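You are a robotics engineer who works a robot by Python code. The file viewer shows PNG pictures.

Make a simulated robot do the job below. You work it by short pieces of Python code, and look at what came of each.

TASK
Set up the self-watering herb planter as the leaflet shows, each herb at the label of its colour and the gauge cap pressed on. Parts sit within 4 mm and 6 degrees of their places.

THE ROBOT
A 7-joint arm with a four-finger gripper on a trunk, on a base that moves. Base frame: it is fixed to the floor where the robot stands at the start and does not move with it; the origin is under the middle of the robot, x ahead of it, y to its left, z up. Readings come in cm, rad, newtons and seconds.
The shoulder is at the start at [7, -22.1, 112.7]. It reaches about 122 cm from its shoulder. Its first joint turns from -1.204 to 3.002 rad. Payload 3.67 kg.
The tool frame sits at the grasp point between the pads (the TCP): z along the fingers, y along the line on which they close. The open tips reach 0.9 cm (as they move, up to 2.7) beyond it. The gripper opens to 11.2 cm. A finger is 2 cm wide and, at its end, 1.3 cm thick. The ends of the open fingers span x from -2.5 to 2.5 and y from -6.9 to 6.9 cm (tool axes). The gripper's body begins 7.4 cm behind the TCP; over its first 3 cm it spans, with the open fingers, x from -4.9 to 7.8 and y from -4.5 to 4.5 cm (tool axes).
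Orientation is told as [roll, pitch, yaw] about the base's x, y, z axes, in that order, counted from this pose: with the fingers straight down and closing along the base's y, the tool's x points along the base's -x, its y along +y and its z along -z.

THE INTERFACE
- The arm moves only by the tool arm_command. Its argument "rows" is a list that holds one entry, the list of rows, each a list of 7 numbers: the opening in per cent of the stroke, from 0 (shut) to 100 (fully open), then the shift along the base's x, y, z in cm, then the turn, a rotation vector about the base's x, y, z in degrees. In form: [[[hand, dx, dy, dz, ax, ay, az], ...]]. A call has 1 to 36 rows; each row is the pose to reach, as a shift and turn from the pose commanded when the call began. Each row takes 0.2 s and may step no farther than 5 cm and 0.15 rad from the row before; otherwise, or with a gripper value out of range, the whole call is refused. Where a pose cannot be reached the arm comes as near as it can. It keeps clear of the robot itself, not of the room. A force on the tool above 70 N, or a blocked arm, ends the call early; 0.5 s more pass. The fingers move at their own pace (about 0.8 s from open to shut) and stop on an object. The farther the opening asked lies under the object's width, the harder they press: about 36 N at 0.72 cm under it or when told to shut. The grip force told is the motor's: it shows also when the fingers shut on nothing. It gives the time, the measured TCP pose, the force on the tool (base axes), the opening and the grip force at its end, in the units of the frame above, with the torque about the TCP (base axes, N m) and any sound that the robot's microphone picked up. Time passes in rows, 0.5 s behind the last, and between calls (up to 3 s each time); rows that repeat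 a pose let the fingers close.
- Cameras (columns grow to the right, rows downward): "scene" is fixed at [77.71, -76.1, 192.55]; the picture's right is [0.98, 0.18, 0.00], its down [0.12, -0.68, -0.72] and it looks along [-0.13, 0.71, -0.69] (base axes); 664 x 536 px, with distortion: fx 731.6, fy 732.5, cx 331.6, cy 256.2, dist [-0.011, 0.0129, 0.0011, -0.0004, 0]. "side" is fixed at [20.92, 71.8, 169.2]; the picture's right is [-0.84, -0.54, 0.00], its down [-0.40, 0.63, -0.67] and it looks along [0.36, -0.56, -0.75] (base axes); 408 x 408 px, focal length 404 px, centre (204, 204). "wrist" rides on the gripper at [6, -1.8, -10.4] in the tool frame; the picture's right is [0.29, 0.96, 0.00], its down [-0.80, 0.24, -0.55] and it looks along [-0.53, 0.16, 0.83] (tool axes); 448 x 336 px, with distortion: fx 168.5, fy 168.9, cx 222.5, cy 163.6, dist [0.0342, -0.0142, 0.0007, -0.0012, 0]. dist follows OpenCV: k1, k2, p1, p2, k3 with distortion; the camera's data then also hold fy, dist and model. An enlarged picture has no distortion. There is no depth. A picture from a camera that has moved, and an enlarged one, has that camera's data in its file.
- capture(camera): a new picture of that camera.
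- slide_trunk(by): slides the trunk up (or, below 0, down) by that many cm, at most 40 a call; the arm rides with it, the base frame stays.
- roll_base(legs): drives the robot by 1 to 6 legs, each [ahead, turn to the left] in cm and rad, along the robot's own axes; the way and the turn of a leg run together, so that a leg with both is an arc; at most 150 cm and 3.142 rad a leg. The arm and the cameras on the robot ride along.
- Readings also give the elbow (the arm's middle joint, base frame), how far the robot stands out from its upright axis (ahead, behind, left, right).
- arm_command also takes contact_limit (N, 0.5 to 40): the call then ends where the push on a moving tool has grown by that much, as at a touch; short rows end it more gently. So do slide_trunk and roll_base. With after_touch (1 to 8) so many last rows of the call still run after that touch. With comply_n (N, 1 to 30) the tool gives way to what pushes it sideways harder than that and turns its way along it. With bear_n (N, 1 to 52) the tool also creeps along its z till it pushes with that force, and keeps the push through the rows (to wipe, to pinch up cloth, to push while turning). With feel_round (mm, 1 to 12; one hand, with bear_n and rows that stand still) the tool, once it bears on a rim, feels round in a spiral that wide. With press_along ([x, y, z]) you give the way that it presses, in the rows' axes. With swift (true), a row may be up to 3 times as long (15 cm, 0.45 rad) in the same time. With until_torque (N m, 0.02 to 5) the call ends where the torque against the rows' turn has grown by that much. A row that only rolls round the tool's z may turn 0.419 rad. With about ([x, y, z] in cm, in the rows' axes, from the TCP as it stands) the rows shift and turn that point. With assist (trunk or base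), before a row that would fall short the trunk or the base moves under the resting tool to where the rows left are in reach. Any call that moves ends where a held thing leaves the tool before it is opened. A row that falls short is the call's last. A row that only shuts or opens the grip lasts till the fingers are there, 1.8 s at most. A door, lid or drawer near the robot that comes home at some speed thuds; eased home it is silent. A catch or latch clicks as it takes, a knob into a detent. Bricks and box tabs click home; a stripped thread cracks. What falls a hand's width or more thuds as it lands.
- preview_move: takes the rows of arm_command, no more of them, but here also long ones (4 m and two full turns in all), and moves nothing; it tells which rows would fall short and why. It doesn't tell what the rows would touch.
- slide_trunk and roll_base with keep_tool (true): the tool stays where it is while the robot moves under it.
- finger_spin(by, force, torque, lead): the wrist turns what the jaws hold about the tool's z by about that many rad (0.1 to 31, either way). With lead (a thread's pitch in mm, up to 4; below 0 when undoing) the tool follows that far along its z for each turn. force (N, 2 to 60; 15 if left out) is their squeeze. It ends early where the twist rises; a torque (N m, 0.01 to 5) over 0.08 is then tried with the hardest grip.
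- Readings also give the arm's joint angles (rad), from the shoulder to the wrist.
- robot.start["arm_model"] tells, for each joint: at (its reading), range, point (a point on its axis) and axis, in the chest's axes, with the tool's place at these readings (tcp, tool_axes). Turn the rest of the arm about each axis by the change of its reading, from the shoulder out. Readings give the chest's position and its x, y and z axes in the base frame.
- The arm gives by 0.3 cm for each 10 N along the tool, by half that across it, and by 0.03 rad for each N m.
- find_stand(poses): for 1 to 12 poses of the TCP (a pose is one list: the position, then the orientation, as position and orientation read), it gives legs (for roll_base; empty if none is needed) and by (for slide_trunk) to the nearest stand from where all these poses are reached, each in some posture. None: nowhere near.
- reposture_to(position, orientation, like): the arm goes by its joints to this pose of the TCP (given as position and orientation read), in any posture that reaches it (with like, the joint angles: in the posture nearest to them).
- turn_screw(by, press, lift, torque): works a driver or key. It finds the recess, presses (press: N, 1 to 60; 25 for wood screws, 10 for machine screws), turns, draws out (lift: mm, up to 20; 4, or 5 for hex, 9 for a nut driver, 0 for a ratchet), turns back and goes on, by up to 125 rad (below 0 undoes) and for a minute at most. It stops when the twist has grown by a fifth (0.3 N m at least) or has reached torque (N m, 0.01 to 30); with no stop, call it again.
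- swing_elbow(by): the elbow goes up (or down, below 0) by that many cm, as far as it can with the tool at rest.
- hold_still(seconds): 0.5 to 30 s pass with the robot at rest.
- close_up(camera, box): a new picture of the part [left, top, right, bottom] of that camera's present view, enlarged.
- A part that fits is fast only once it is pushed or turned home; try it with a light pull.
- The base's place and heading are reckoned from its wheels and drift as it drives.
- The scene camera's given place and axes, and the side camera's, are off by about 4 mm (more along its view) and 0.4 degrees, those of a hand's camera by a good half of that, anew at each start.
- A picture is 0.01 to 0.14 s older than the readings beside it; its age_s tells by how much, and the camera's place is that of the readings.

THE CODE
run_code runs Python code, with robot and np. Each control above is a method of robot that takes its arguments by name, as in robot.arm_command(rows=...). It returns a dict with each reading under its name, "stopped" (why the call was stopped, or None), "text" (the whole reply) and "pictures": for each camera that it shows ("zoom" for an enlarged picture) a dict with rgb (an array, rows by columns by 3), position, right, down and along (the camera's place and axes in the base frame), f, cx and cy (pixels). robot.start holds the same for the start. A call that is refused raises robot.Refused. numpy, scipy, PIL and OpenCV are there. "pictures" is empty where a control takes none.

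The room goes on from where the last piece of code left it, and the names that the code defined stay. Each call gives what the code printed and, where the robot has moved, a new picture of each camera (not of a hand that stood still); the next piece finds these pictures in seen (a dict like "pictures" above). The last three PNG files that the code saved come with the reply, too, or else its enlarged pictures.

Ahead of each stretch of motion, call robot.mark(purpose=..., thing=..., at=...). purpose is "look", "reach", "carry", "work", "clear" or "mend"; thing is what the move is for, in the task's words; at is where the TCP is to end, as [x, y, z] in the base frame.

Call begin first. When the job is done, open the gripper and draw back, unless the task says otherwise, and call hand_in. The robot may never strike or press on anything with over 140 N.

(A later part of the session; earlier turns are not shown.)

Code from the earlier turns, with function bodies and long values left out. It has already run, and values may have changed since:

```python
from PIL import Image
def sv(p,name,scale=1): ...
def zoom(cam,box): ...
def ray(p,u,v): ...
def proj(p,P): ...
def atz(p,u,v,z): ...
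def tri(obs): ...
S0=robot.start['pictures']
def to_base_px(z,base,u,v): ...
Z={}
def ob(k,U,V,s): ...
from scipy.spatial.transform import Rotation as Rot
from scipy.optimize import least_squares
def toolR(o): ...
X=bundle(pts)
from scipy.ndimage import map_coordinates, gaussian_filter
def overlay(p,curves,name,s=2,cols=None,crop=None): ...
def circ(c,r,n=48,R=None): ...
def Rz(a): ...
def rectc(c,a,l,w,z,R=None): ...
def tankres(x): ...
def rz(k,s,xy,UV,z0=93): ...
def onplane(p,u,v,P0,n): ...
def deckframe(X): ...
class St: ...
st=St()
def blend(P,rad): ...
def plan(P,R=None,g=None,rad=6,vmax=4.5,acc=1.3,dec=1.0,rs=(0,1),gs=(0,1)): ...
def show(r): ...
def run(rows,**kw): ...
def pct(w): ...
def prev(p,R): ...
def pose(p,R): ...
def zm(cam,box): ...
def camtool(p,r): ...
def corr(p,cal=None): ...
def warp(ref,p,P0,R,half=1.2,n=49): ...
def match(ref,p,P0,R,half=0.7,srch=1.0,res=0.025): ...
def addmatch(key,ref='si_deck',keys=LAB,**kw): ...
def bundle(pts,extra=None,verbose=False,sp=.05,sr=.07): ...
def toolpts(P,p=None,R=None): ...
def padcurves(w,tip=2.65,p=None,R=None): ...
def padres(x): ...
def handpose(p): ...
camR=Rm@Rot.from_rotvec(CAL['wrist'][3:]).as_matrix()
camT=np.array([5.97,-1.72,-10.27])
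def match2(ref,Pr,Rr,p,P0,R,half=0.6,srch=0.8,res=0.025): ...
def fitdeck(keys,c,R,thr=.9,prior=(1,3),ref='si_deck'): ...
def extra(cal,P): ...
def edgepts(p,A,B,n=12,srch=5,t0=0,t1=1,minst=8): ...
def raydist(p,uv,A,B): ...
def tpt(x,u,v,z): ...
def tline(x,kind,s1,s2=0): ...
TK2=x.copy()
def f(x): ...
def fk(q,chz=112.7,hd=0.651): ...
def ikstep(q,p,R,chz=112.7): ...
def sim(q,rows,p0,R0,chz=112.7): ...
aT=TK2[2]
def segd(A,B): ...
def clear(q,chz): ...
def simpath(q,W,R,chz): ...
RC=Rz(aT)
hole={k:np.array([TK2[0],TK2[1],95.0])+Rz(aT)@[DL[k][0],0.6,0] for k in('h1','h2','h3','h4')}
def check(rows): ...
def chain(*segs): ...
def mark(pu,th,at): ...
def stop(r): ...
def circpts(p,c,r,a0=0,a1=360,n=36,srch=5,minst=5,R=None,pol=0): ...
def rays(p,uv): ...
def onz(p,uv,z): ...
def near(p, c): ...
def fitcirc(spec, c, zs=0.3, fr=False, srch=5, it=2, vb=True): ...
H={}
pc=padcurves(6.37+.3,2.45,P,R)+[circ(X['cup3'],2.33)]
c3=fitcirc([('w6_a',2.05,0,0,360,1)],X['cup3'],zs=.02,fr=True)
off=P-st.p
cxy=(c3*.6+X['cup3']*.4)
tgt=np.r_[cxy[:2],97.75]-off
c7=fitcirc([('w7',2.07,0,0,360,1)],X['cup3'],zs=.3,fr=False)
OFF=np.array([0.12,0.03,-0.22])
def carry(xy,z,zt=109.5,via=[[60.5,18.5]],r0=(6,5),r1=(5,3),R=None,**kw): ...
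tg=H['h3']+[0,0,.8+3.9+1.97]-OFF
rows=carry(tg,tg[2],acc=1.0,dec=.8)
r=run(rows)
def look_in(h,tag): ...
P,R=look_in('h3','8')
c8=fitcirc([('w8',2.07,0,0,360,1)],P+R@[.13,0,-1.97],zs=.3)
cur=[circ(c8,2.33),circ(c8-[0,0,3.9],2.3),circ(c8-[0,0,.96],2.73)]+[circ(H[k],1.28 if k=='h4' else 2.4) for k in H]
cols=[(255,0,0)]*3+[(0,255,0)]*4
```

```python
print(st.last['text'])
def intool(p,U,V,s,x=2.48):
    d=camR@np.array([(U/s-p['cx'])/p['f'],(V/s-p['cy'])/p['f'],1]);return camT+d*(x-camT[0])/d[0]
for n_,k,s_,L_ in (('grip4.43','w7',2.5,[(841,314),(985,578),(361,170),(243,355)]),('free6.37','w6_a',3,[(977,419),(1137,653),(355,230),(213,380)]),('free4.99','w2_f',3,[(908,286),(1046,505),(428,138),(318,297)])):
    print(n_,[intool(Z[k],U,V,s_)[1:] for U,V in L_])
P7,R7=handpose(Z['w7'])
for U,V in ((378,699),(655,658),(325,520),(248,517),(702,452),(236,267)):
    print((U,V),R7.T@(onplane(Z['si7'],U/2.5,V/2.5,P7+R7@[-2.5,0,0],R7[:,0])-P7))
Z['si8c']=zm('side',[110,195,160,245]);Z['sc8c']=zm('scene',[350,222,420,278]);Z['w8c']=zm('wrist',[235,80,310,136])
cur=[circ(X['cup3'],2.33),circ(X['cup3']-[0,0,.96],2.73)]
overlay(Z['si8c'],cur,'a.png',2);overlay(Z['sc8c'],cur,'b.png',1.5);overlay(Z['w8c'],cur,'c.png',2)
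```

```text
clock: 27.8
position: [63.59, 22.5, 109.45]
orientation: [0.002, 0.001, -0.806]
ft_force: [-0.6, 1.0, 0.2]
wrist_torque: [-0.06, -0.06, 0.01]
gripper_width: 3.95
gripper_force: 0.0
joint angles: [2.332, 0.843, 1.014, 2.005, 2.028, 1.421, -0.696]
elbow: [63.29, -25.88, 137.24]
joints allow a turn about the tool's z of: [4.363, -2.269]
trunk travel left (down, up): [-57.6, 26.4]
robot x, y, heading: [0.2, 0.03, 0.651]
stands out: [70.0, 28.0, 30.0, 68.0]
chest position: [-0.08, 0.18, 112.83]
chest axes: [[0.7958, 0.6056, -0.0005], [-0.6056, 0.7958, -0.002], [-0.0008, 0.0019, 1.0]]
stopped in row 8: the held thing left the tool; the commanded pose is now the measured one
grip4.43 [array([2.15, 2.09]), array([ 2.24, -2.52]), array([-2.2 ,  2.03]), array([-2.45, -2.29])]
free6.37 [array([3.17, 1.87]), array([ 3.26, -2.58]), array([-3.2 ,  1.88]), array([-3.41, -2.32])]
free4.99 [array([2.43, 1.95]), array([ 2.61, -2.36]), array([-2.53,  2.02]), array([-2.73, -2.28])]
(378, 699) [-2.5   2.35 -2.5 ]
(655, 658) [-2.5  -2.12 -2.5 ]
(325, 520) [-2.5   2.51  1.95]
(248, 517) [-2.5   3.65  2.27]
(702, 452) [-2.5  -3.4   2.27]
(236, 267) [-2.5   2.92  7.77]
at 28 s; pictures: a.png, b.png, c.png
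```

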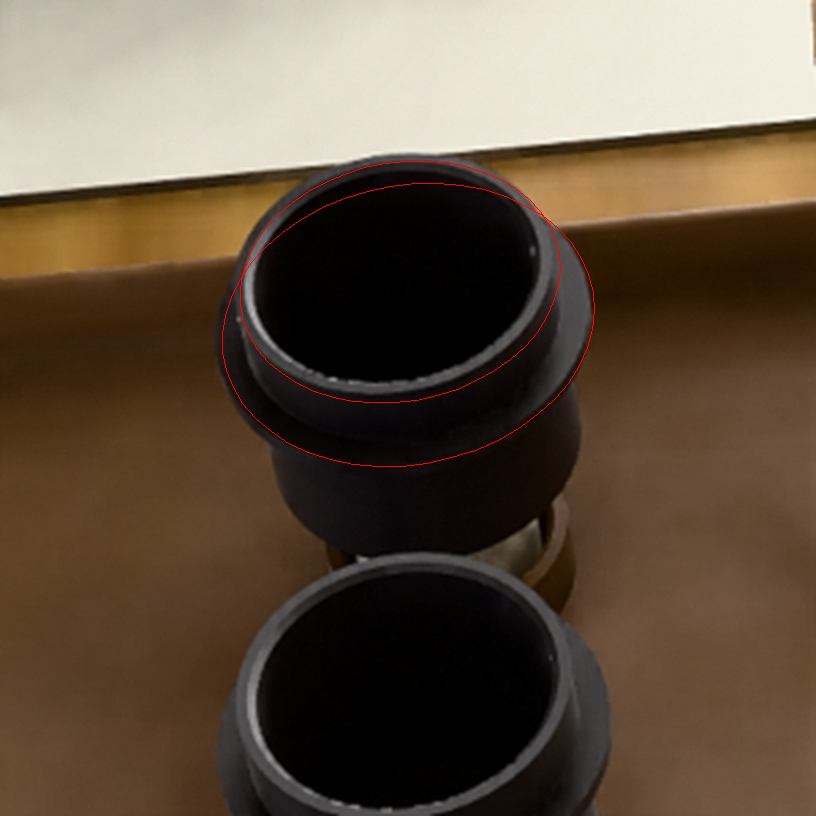

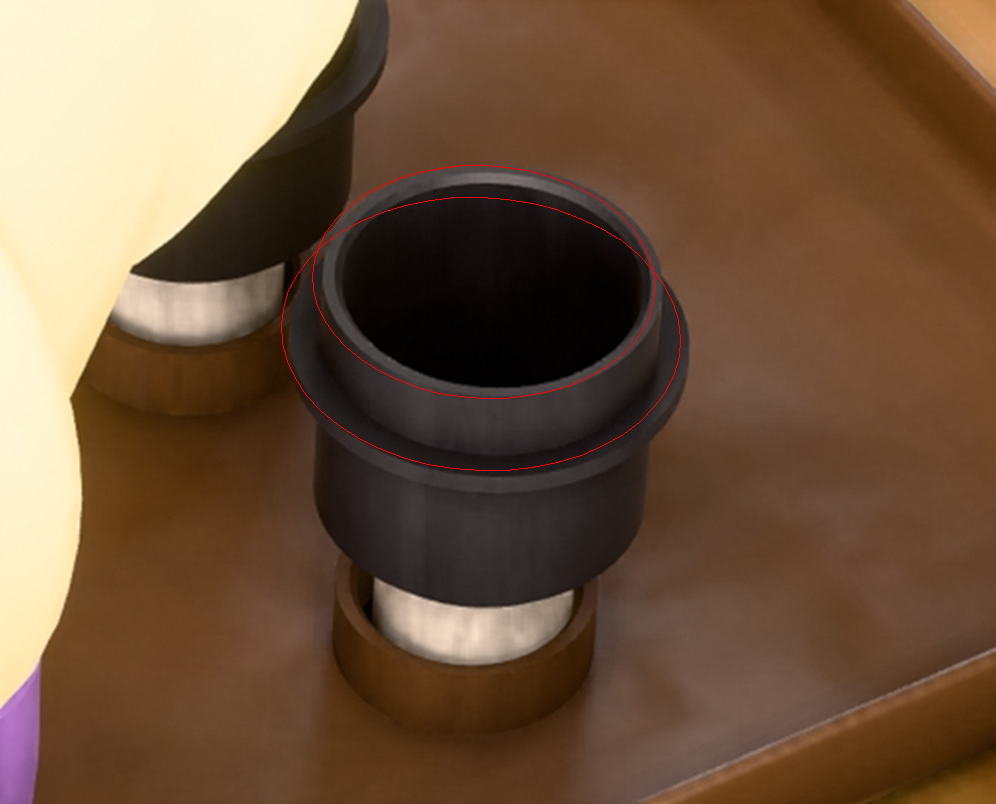

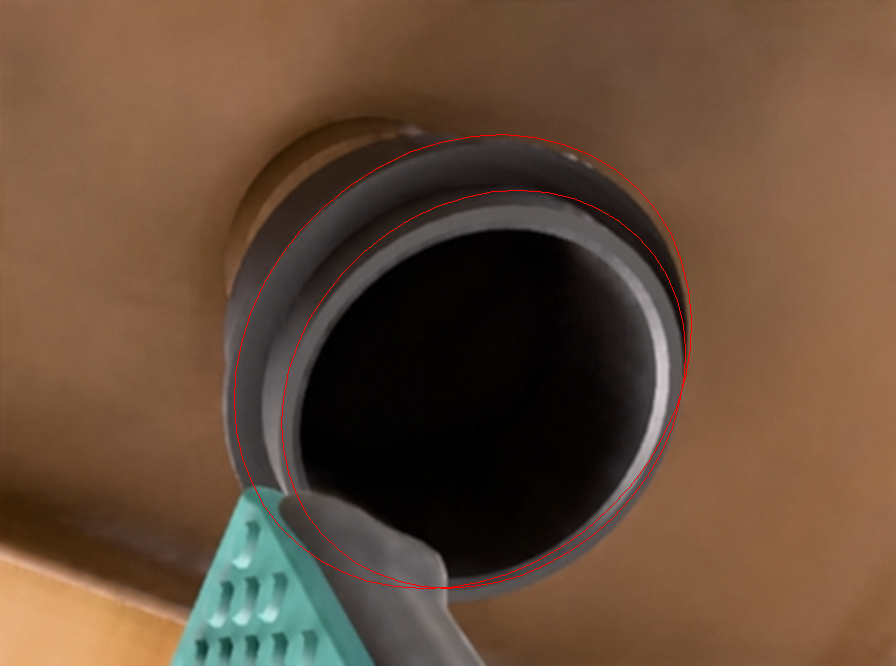

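```python
camT=np.array([6.08,-1.72,-10.38]);OFF=np.array([0.15,-0.05,-0.1])
tgt=np.array([68.13,28.53,97.68])
rows=plan([[tgt[0],tgt[1],105],tgt],RC,pct(6.1),rad=[(6,3.5)],gs=(0,.4),vmax=3.5,dec=.55)
rows+=[[pct(3.9)]+rows[-1][1:]]*2
check(rows)
mark('mend','wick cup',tgt)
r=run(rows);stop(r)
Z['si9']=zm('side',[100,175,170,245]);Z['w9']=zm('wrist',[160,85,290,183])
P,R=handpose(Z['w9']);print('hand',P,'off',P-st.p)
c9=fitcirc([('w9',2.07,0,0,360,1)],X['cup3'],zs=.3);print('in hand',R.T@(c9-P))
if r['gripper_width']<4.8:
    r=run([[st.g,0,0,.3,0,0,0],[st.g,0,0,.8,0,0,0]]);stop(r)
    Z['si10']=zm('side',[100,175,170,245]);Z['w10']=zm('wrist',[160,85,290,183])
    P,R=handpose(Z['w10']);print('hand',P,'off',P-st.p)
    c10=fitcirc([('w10',2.07,0,0,360,1)],P+R@[0,0,-1.7],zs=.3,srch=9);print('in hand',R.T@(c10-P))
    overlay(Z['w10'],[circ(c10,2.07),circ(c10,2.33)],'a.png',2);overlay(Z['si10'],[circ(c9,2.33)],'b.png',2)
overlay(Z['si9'],[circ(c9,2.33)],'c.png',2)
```

```text
11 rows; leaflet clearance [27.34  3.21  4.5   2.79] | every row is in reach
t 30.9 pos [68.25, 28.32, 97.7] cmd [68.13 28.53 97.68] ori [  0.4    0.46 -46.24] F [-0.1, 1.2, 1.4] T [0.05, -0.04, 0.02] w 4.47 gf 21.0 stop None
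   mean force: [0.13, 0.82, 1.24] | joint angles: [2.145, 0.737, 0.955, 1.885, 1.916, 1.253, -0.721] | elbow: [66.81, -18.11, 133.23] | joints allow a turn about the tool's z of: [4.363, -2.269] | chest position: [0.04, -0.11, 112.81]
hand [68.33 28.07 97.28] off [ 0.2  -0.46 -0.4 ]
 fit [68.12 28.56 96.2 ] dr 0.000 [(14, 0.01, 0.04)]
in hand [-0.49  0.18 -1.08]
t 31.9 pos [68.34, 28.34, 98.37] cmd [68.13 28.53 98.48] ori [  0.34   0.57 -46.24] F [0.6, 0.4, -0.1] T [0.11, -0.01, 0.01] w 4.47 gf 20.8 stop None
   joint angles: [2.154, 0.738, 0.96, 1.881, 1.927, 1.264, -0.726] | elbow: [67.11, -18.55, 133.32] | joints allow a turn about the tool's z of: [4.363, -2.269] | chest position: [0.05, -0.11, 112.81]
hand [68.39 28.11 98.07] off [ 0.26 -0.42 -0.41]
 fit [68.18 28.23 96.95] dr 0.000 [(38, 0.0, 0.03)]
in hand [-0.22 -0.08 -1.12]
at 32 s; pictures: scene, wrist, side, a.png, b.png, c.png
```

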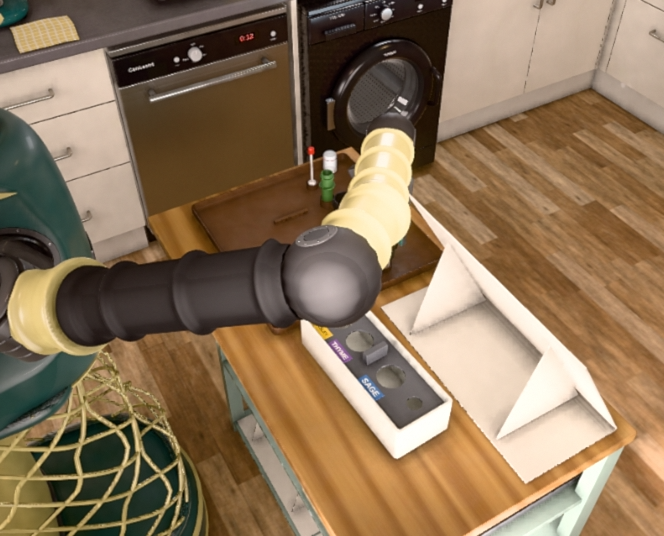

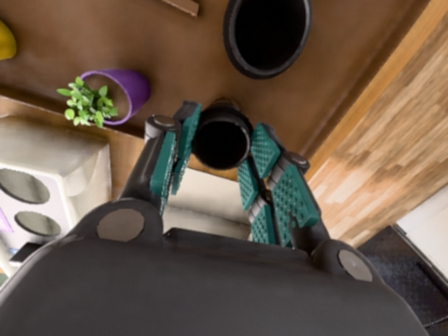

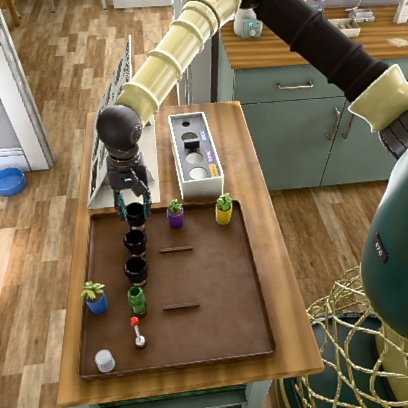

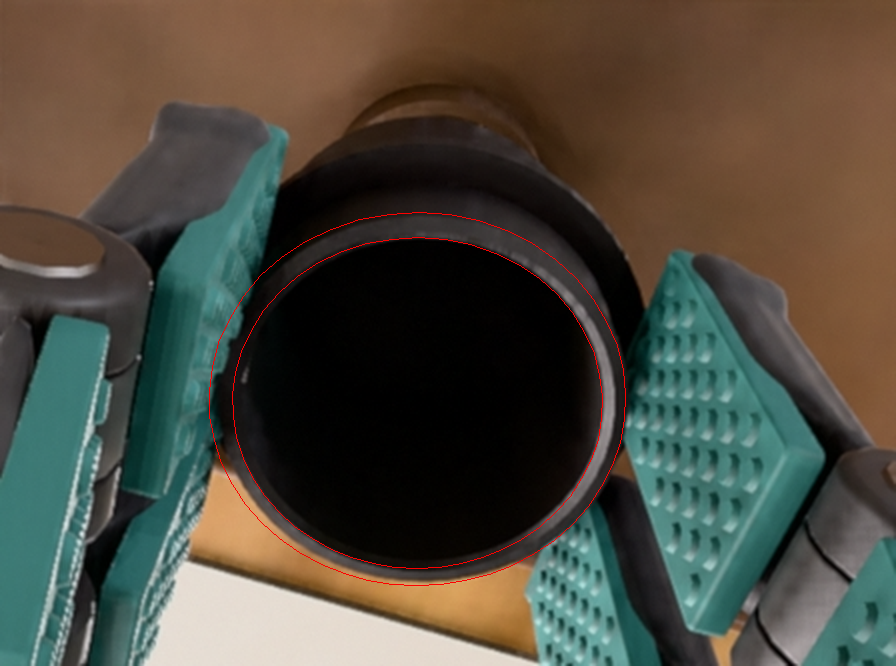

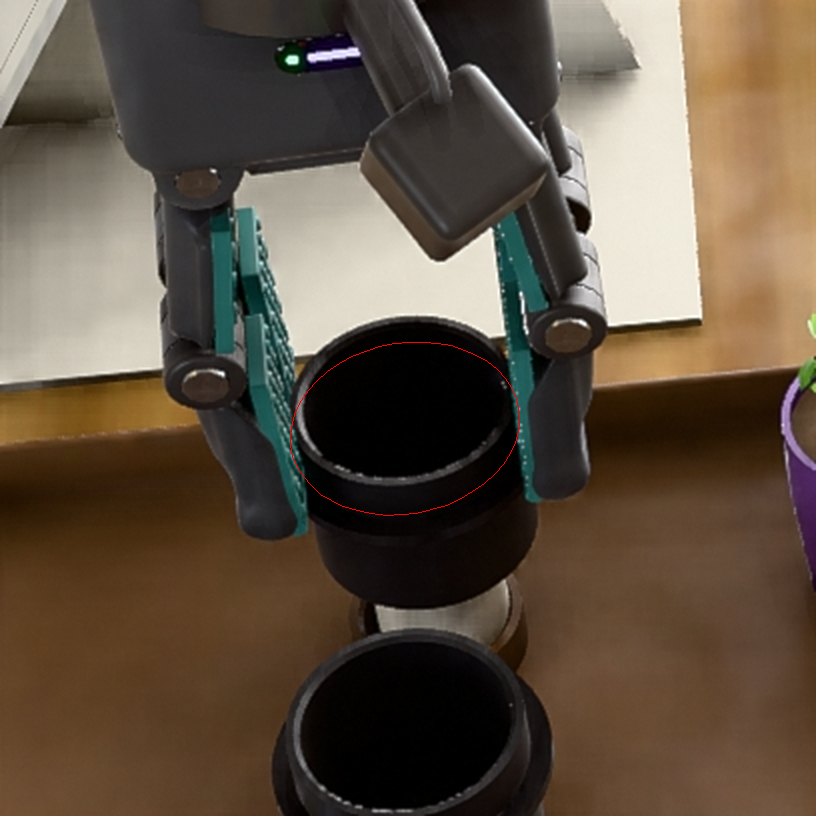

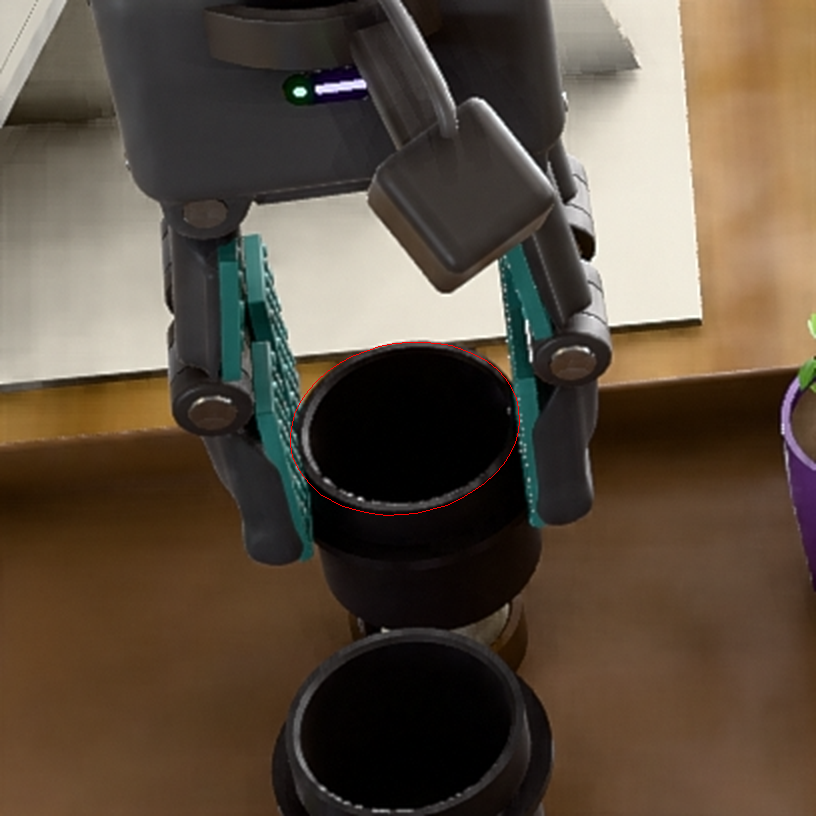

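```python
camT=np.array([6.08,-1.72,-10.27]);OFF=np.array([0.08,-0.08,-0.2])
st.p=np.array([68.29,28.33,98.44]);st.R=Rot.from_euler('xyz',[.37,.45,-46.27],degrees=True).as_matrix()
tg=H['h3']+[0,0,.8+3.9+1.5]-OFF
rows=carry(tg,tg[2],zt=109,R=RC,acc=1.0,dec=.8,rs=(.1,.6));check(rows)
mark('carry','wick cup',tg-[0,0,3.45])
r=run(rows);stop(r)
P,R=look_in('h3','11')
c8=fitcirc([('w11',2.07,0,-30,200,1)],P+R@[0,0,-1.5],zs=.1);print('in hand',R.T@(c8-P),'vs hole',c8-H['h3'])
cur=[circ(c8,2.33),circ(c8-[0,0,3.9],2.3),circ(c8-[0,0,.96],2.73)]+[circ(H[k],1.3 if k=='h4' else 2.4) for k in H];cols=[(255,0,0)]*3+[(0,255,0)]*4
overlay(Z['wb11'],cur,'a.png',2.5,cols);overlay(Z['sc11'],cur,'b.png',1.5,cols);overlay(Z['si11'],cur,'c.png',2,cols)
```

```text
17 rows; leaflet clearance [27.97  4.06  4.4   3.14] | every row is in reach
t 36.2 pos [73.49, -2.38, 101.69] cmd [ 73.45  -2.39 101.6 ] ori [  0.06  -0.34 -46.24] F [-0.1, -0.5, -0.7] T [0.01, 0.02, 0.04] w 4.47 gf 21.0 stop None
   joint angles: [2.461, 1.377, 0.826, 2.093, 1.763, 1.616, -1.026] | elbow: [57.03, -47.51, 120.94] | joints allow a turn about the tool's z of: [4.014, -1.92] | chest position: [0.06, 0.01, 112.81]
hand [ 73.46  -2.53 101.37] [ -0.05  -0.22 -46.22] off [ 0.01 -0.14 -0.23]
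 fit [ 73.24  -2.4  100.24] dr 0.000 [(27, -0.0, 0.01)]
in hand [-0.26 -0.07 -1.12] vs hole [-0.29  0.07  5.05]
at 36 s; pictures: scene, wrist, side, a.png, b.png, c.png
```

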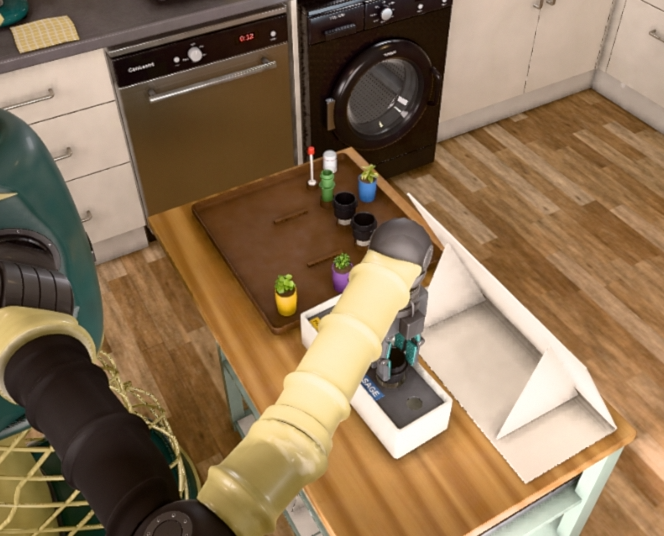

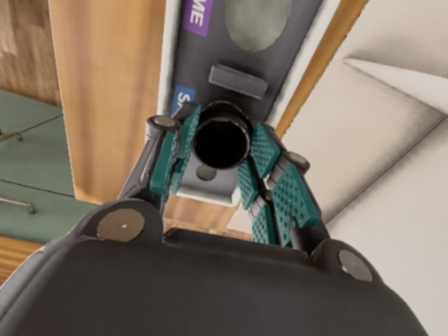

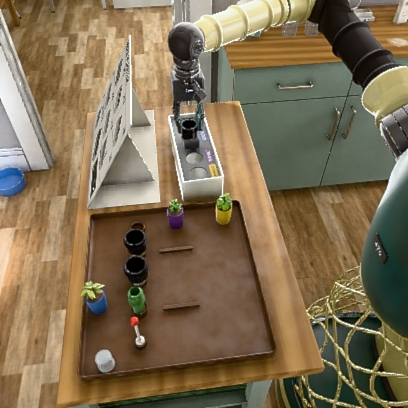

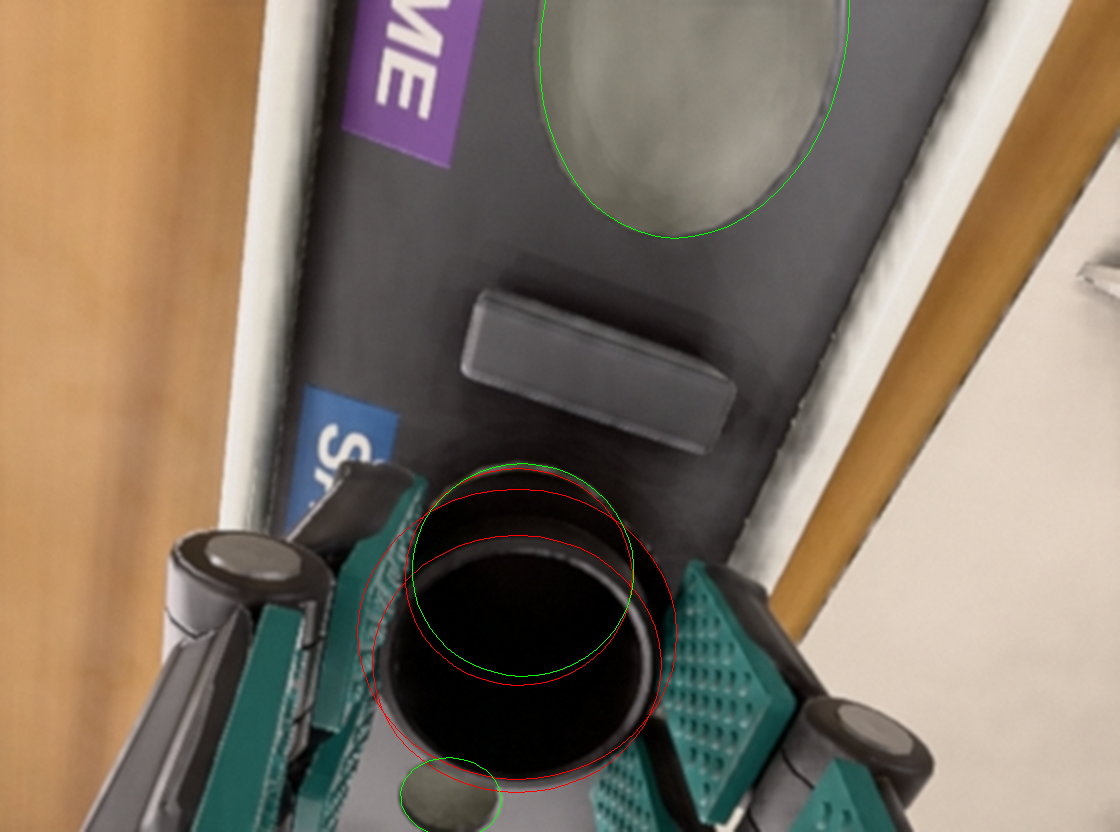

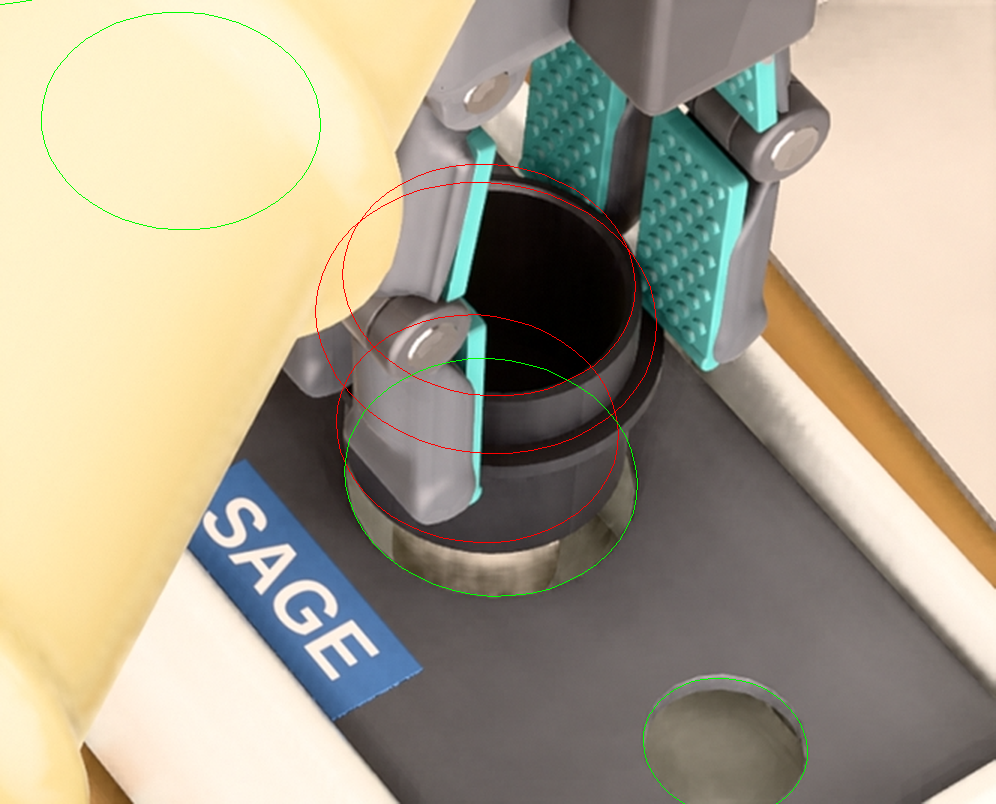

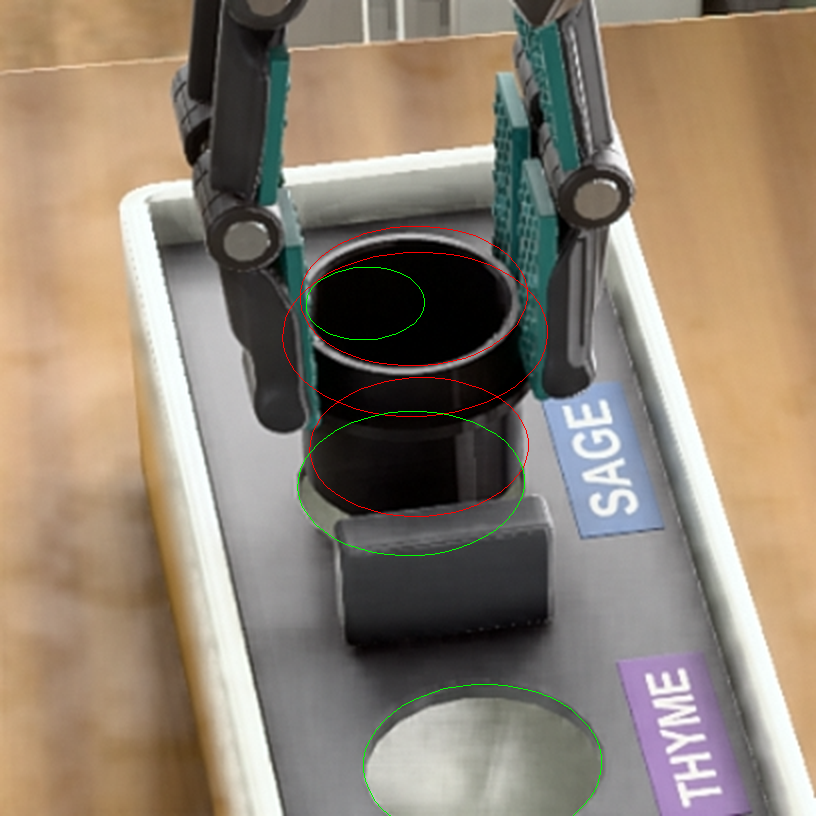

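```python
c=np.array([73.48,-2.45,99.95])
c=fitcirc([('sc11',2.3,-3.9,-50,60,1),('sc11',2.73,-1.2,5,70,1),('sc11',2.33,0,130,180,0),('si11',2.33,0,-50,50,-1),('si11',2.33,0,130,230,-1)],c,zs=1,srch=4)
print(c-H['h3'],'in hand',R.T@(c-P))
cur=[circ(c,2.33),circ(c-[0,0,3.9],2.3),circ(c-[0,0,1.2],2.73),circ(H['h3'],2.4)];cols=[(255,0,0)]*3+[(0,255,0)]
overlay(Z['w11'],cur,'a.png',2.5,cols,crop=(300,200,900,800));overlay(Z['sc11'],cur,'b.png',3,cols,crop=(600,300,1400,1250));overlay(Z['si11'],cur,'c.png',4,cols,crop=(500,400,1200,1150))
```

```text
fit [ 73.4   -2.4  100.01] dr 0.001 [(12, 0.01, 0.01), (2, 0.0, 0.01), (12, 0.03, 0.02), (12, 0.02, 0.03)]
[-0.14  0.07  4.81] in hand [-0.15  0.05 -1.36]
at 36 s; pictures: a.png, b.png, c.png
```

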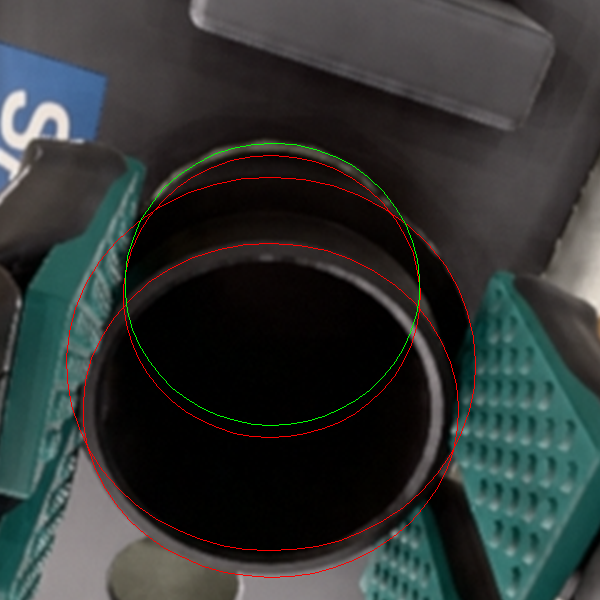

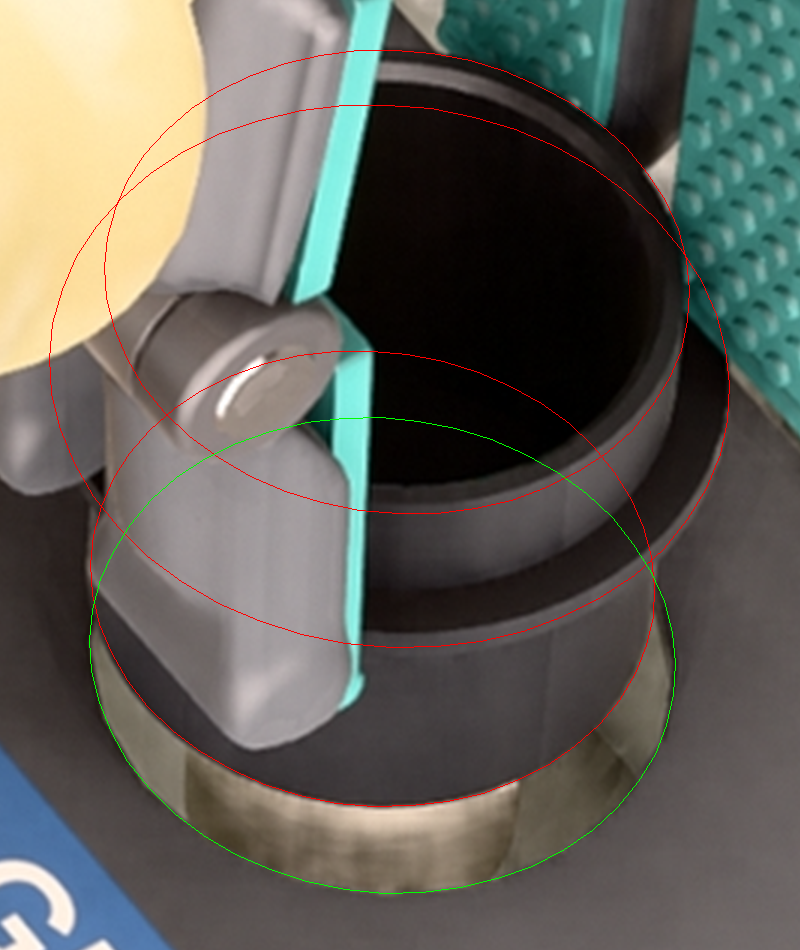

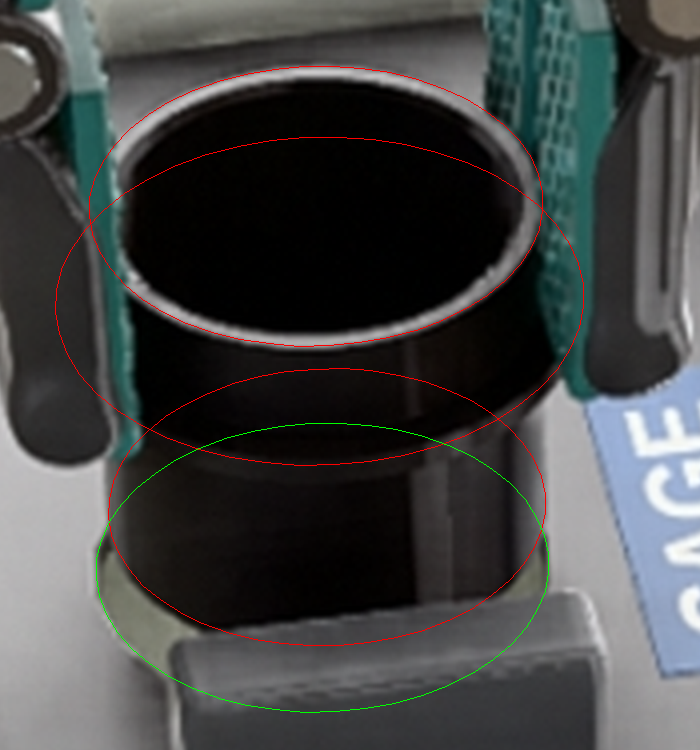

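```python
def run(rows,**kw):
    r=robot.arm_command(rows=[[[float(x) for x in r_] for r_ in rows]],**kw);st.last=r;st.log.append(r)
    if r['stopped'] is None and 'bear_n' not in kw and 'comply_n' not in kw:
        st.p=st.p+np.array(rows[-1][1:4]);st.R=Rot.from_rotvec(np.radians(rows[-1][4:])).as_matrix()@st.R;st.g=rows[-1][0]
    elif r['stopped'] and "row's line" in r['stopped']:
        import re
        i=int(re.search(r'row (\d+)',r['stopped']).group(1))-1
        W=np.vstack([np.zeros(3),np.array(rows)[:i+1,1:4]])+st.p
        D=np.vstack([W[j]+(W[j+1]-W[j])*t for j in range(len(W)-1) for t in np.linspace(0,1,30)])
        st.p=D[np.linalg.norm(D-r['position'],axis=1).argmin()];st.R=Rot.from_rotvec(np.radians(rows[i][4:])).as_matrix()@st.R;st.g=rows[i][0]
    else:
        st.p=np.array(r['position'],float);st.R=Rot.from_euler('xyz',r['orientation']).as_matrix();st.g=rows[-1][0]
    show(r);stop(r);return r
def insert(d,drop,wopen,gap=.9,limit=5,rv=(0,0,0)):
    zs=[gap*.35,gap*.7]+list(np.arange(gap+.15,drop-.4,.48))+[drop-.25,drop]
    rows=[[st.g,d[0],d[1],-z,*rv] for z in zs]
    if wopen: rows+=[[pct(wopen),d[0],d[1],-drop,*rv]]
    return run(rows,contact_limit=limit)
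d=H['h3']-c
mark('carry','wick cup',st.p+[d[0],d[1],-3.58])
r=insert(d,3.58,5.2)
Z['sc12']=zm('scene',[345,335,445,415]);Z['si12']=zm('side',[160,105,220,165])
cs=H['h3']+[0,0,1.2];cur=[circ(cs,2.33),circ(cs-[0,0,1.2],2.73)]
overlay(Z['sc12'],cur,'a.png',1.5);overlay(Z['si12'],cur,'b.png',2)
```

```text
t 38.8 pos [73.69, -2.42, 98.0] cmd [73.59 -2.46 98.02] ori [  0.06  -0.34 -46.24] F [-0.1, -1.1, 0.2] T [-0.01, 0.06, -0.02] w 5.15 gf 0.0 stop None
   joint angles: [2.424, 1.386, 0.794, 2.103, 1.721, 1.562, -1.026] | elbow: [57.47, -47.54, 120.1] | joints allow a turn about the tool's z of: [4.014, -1.92] | chest position: [0.06, 0.01, 112.8]
at 39 s; pictures: scene, wrist, side, a.png, b.png
```

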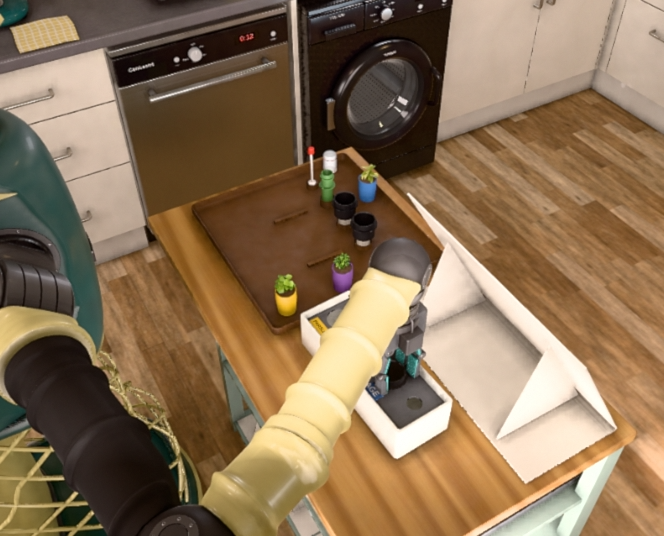

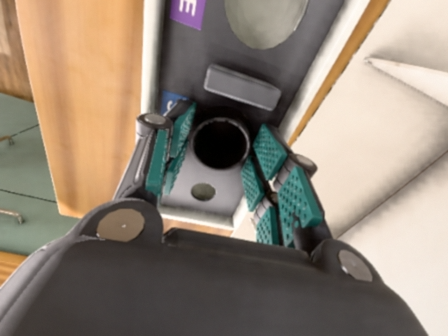

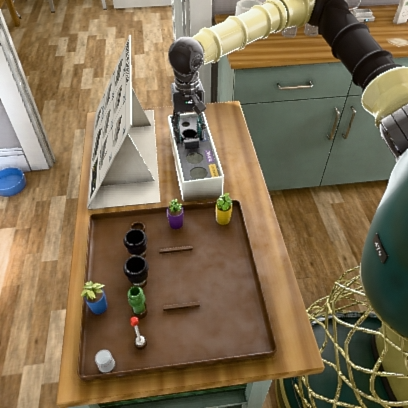

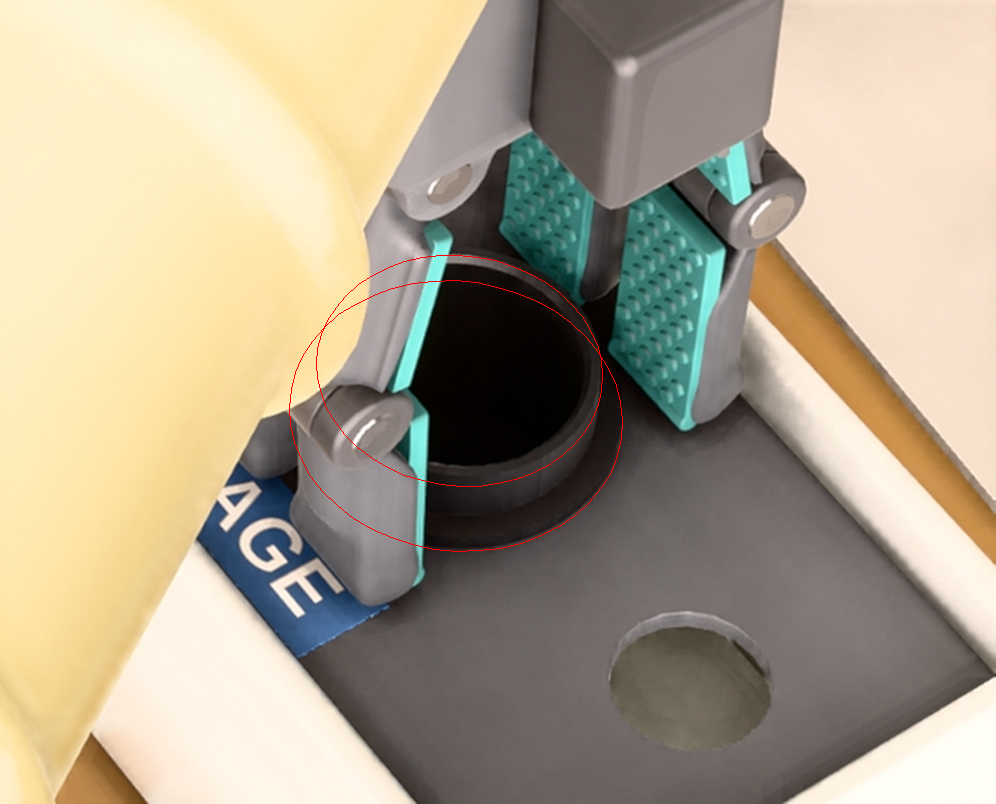

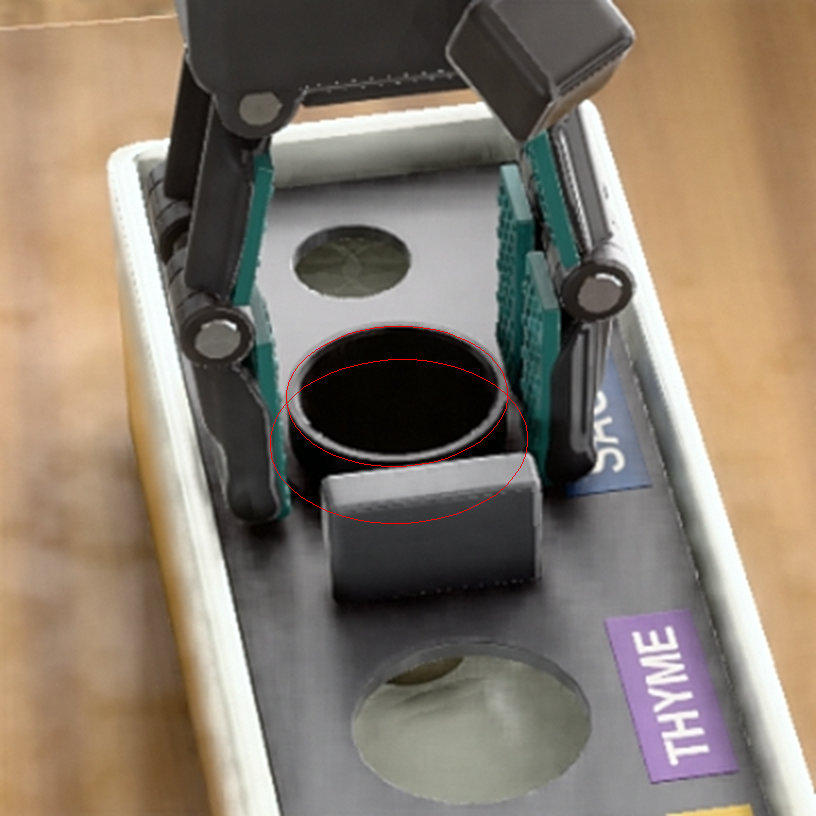

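```python
def fetch(tgt,wopen,wgrip,zt=105.5,via=[[60.5,18.5]],r0=(4,4),r1=(5,3.5),R=None,gs=(.12,.5),**kw):
    W=[[st.p[0],st.p[1],zt]]+[[v[0],v[1],zt] for v in via]+[[tgt[0],tgt[1],zt],tgt]
    rows=plan(W,R,pct(wopen),rad=[r0]+[8]*len(via)+[r1],gs=gs,dec=.6,**kw)
    if wgrip is not None: rows+=[[pct(wgrip)]+rows[-1][1:]]*2
    return rows
tgt=np.r_[X['cup2'][:2]+[.03,-.03],97.62]
rows=fetch(tgt,6.1,3.9,via=[[61,18]]);check(rows)
mark('reach','wick cup',tgt)
r=run(rows)
Z['w13']=zm('wrist',[160,85,290,183]);Z['si13']=zm('side',[100,200,170,270])
P,R=handpose(Z['w13']);print('hand',P,'off',P-st.p)
overlay(Z['si13'],[circ(X['cup2'],2.33)],'a.png',2)
Image.fromarray(np.hstack([Z['w10']['rgb'],Z['w13']['rgb']]).astype('uint8')).resize((1344,500)).save('b.png')
```

```text
19 rows; leaflet clearance [25.41  7.51  7.27  5.28] | every row is in reach
t 44.1 pos [63.44, 34.19, 97.65] cmd [63.43 34.25 97.62] ori [ -0.17   0.23 -46.18] F [-0.4, 0.4, 3.2] T [0.08, 0.05, 0.01] w 4.51 gf 21.2 stop None
   mean force: [0.03, 0.16, 1.46] | joint angles: [2.119, 0.611, 0.997, 1.864, 1.95, 1.234, -0.627] | elbow: [66.31, -11.34, 134.32] | joints allow a turn about the tool's z of: [4.189, -2.443] | chest position: [0.01, 0.04, 112.83]
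hand [63.58 34.13 97.37] off [ 0.16 -0.12 -0.25]
at 44 s; pictures: scene, wrist, side, a.png, b.png
```

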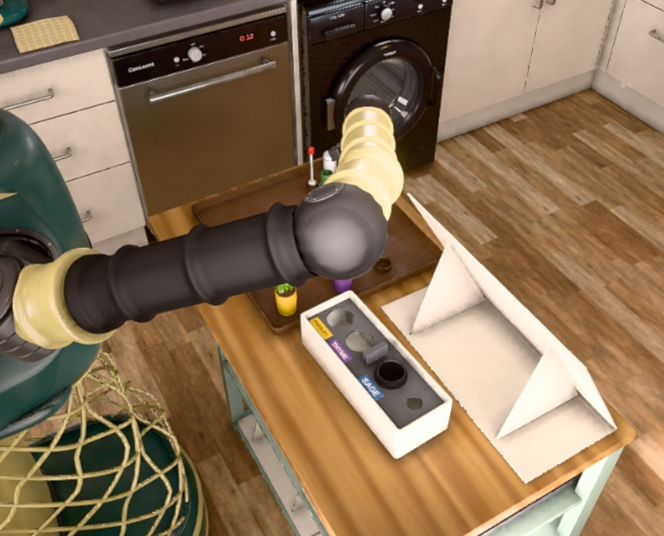

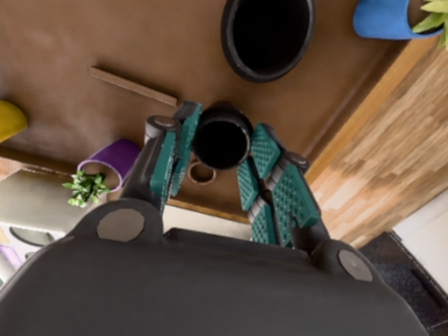

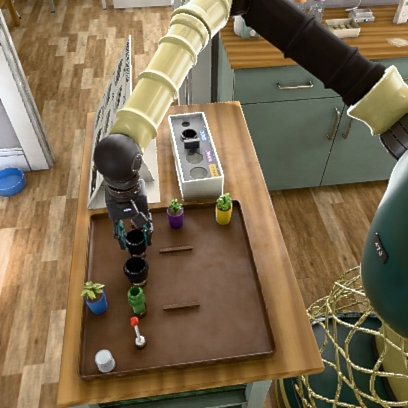

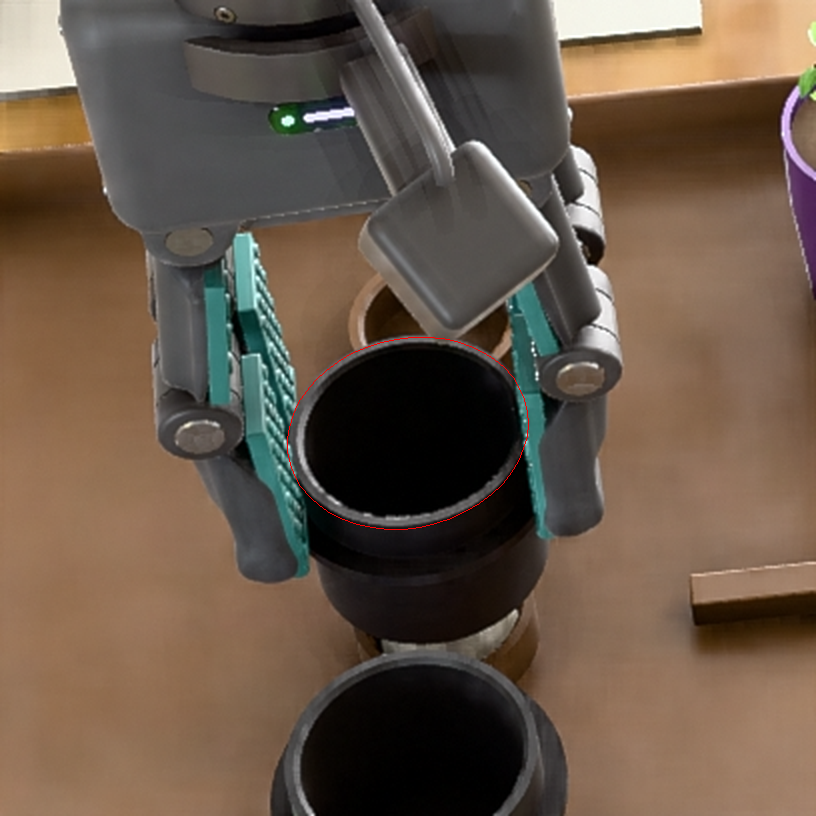

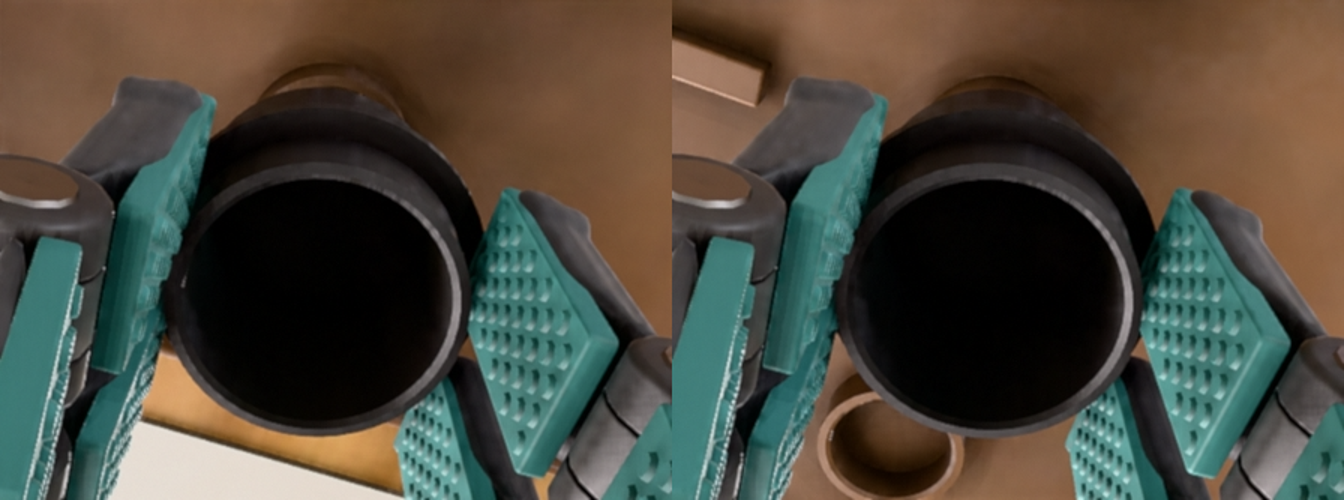

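```python
def cupcheck(h,tag):
    P,R=look_in(h,tag)
    c=st.p-[.06,0,1.6]
    c=fitcirc([('sc'+tag,2.3,-3.9,-50,60,1),('si'+tag,2.33,0,-50,50,-1),('si'+tag,2.33,0,130,230,-1),('si'+tag,2.3,-3.9,-60,60,1)],c,zs=.15,srch=5)
    print(c-H[h],'in hand',R.T@(c-P))
    cur=[circ(c,2.33),circ(c-[0,0,3.9],2.3),circ(c-[0,0,1.2],2.73),circ(H[h],2.4)];cols=[(255,0,0)]*3+[(0,255,0)]
    overlay(Z['w'+tag],cur,'a.png',2.5,cols,crop=(300,200,900,800));overlay(Z['sc'+tag],cur,'b.png',3,cols,crop=(600,300,1400,1250));overlay(Z['si'+tag],cur,'c.png',4,cols,crop=(450,350,1200,1200))
    return c
tg=H['h2']+[.06,0,.8+3.9+1.6]
rows=carry(tg,tg[2],zt=109,via=[[61,18]],acc=1.0,dec=.8);check(rows)
mark('carry','wick cup',tg-[0,0,3.5])
r=run(rows)
c=cupcheck('h2','14')
```

```text
16 rows; leaflet clearance [25.03  7.44  9.15  5.34] | every row is in reach
t 47.8 pos [67.42, 4.14, 101.42] cmd [ 67.41   4.06 101.48] ori [  0.06  -0.17 -46.29] F [-0.3, 0.8, -0.2] T [0.02, 0.0, -0.02] w 4.51 gf 21.4 stop None
   joint angles: [2.402, 1.255, 0.869, 2.187, 1.817, 1.524, -0.846] | elbow: [59.9, -43.3, 124.58] | joints allow a turn about the tool's z of: [3.84, -2.094] | chest position: [0.05, 0.02, 112.78]
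hand [ 67.56   3.92 101.19] [  0.06  -0.19 -46.19] off [ 0.15 -0.15 -0.29]
 fit [67.41  4.13 99.76] dr 0.000 [(13, 0.0, 0.0), (12, -0.05, 0.01), (1, 0.07, 0.0), (15, 0.03, 0.03)]
[0.06 0.06 4.58] in hand [-0.26  0.03 -1.43]
at 48 s; pictures: scene, wrist, side, a.png, b.png, c.png
```

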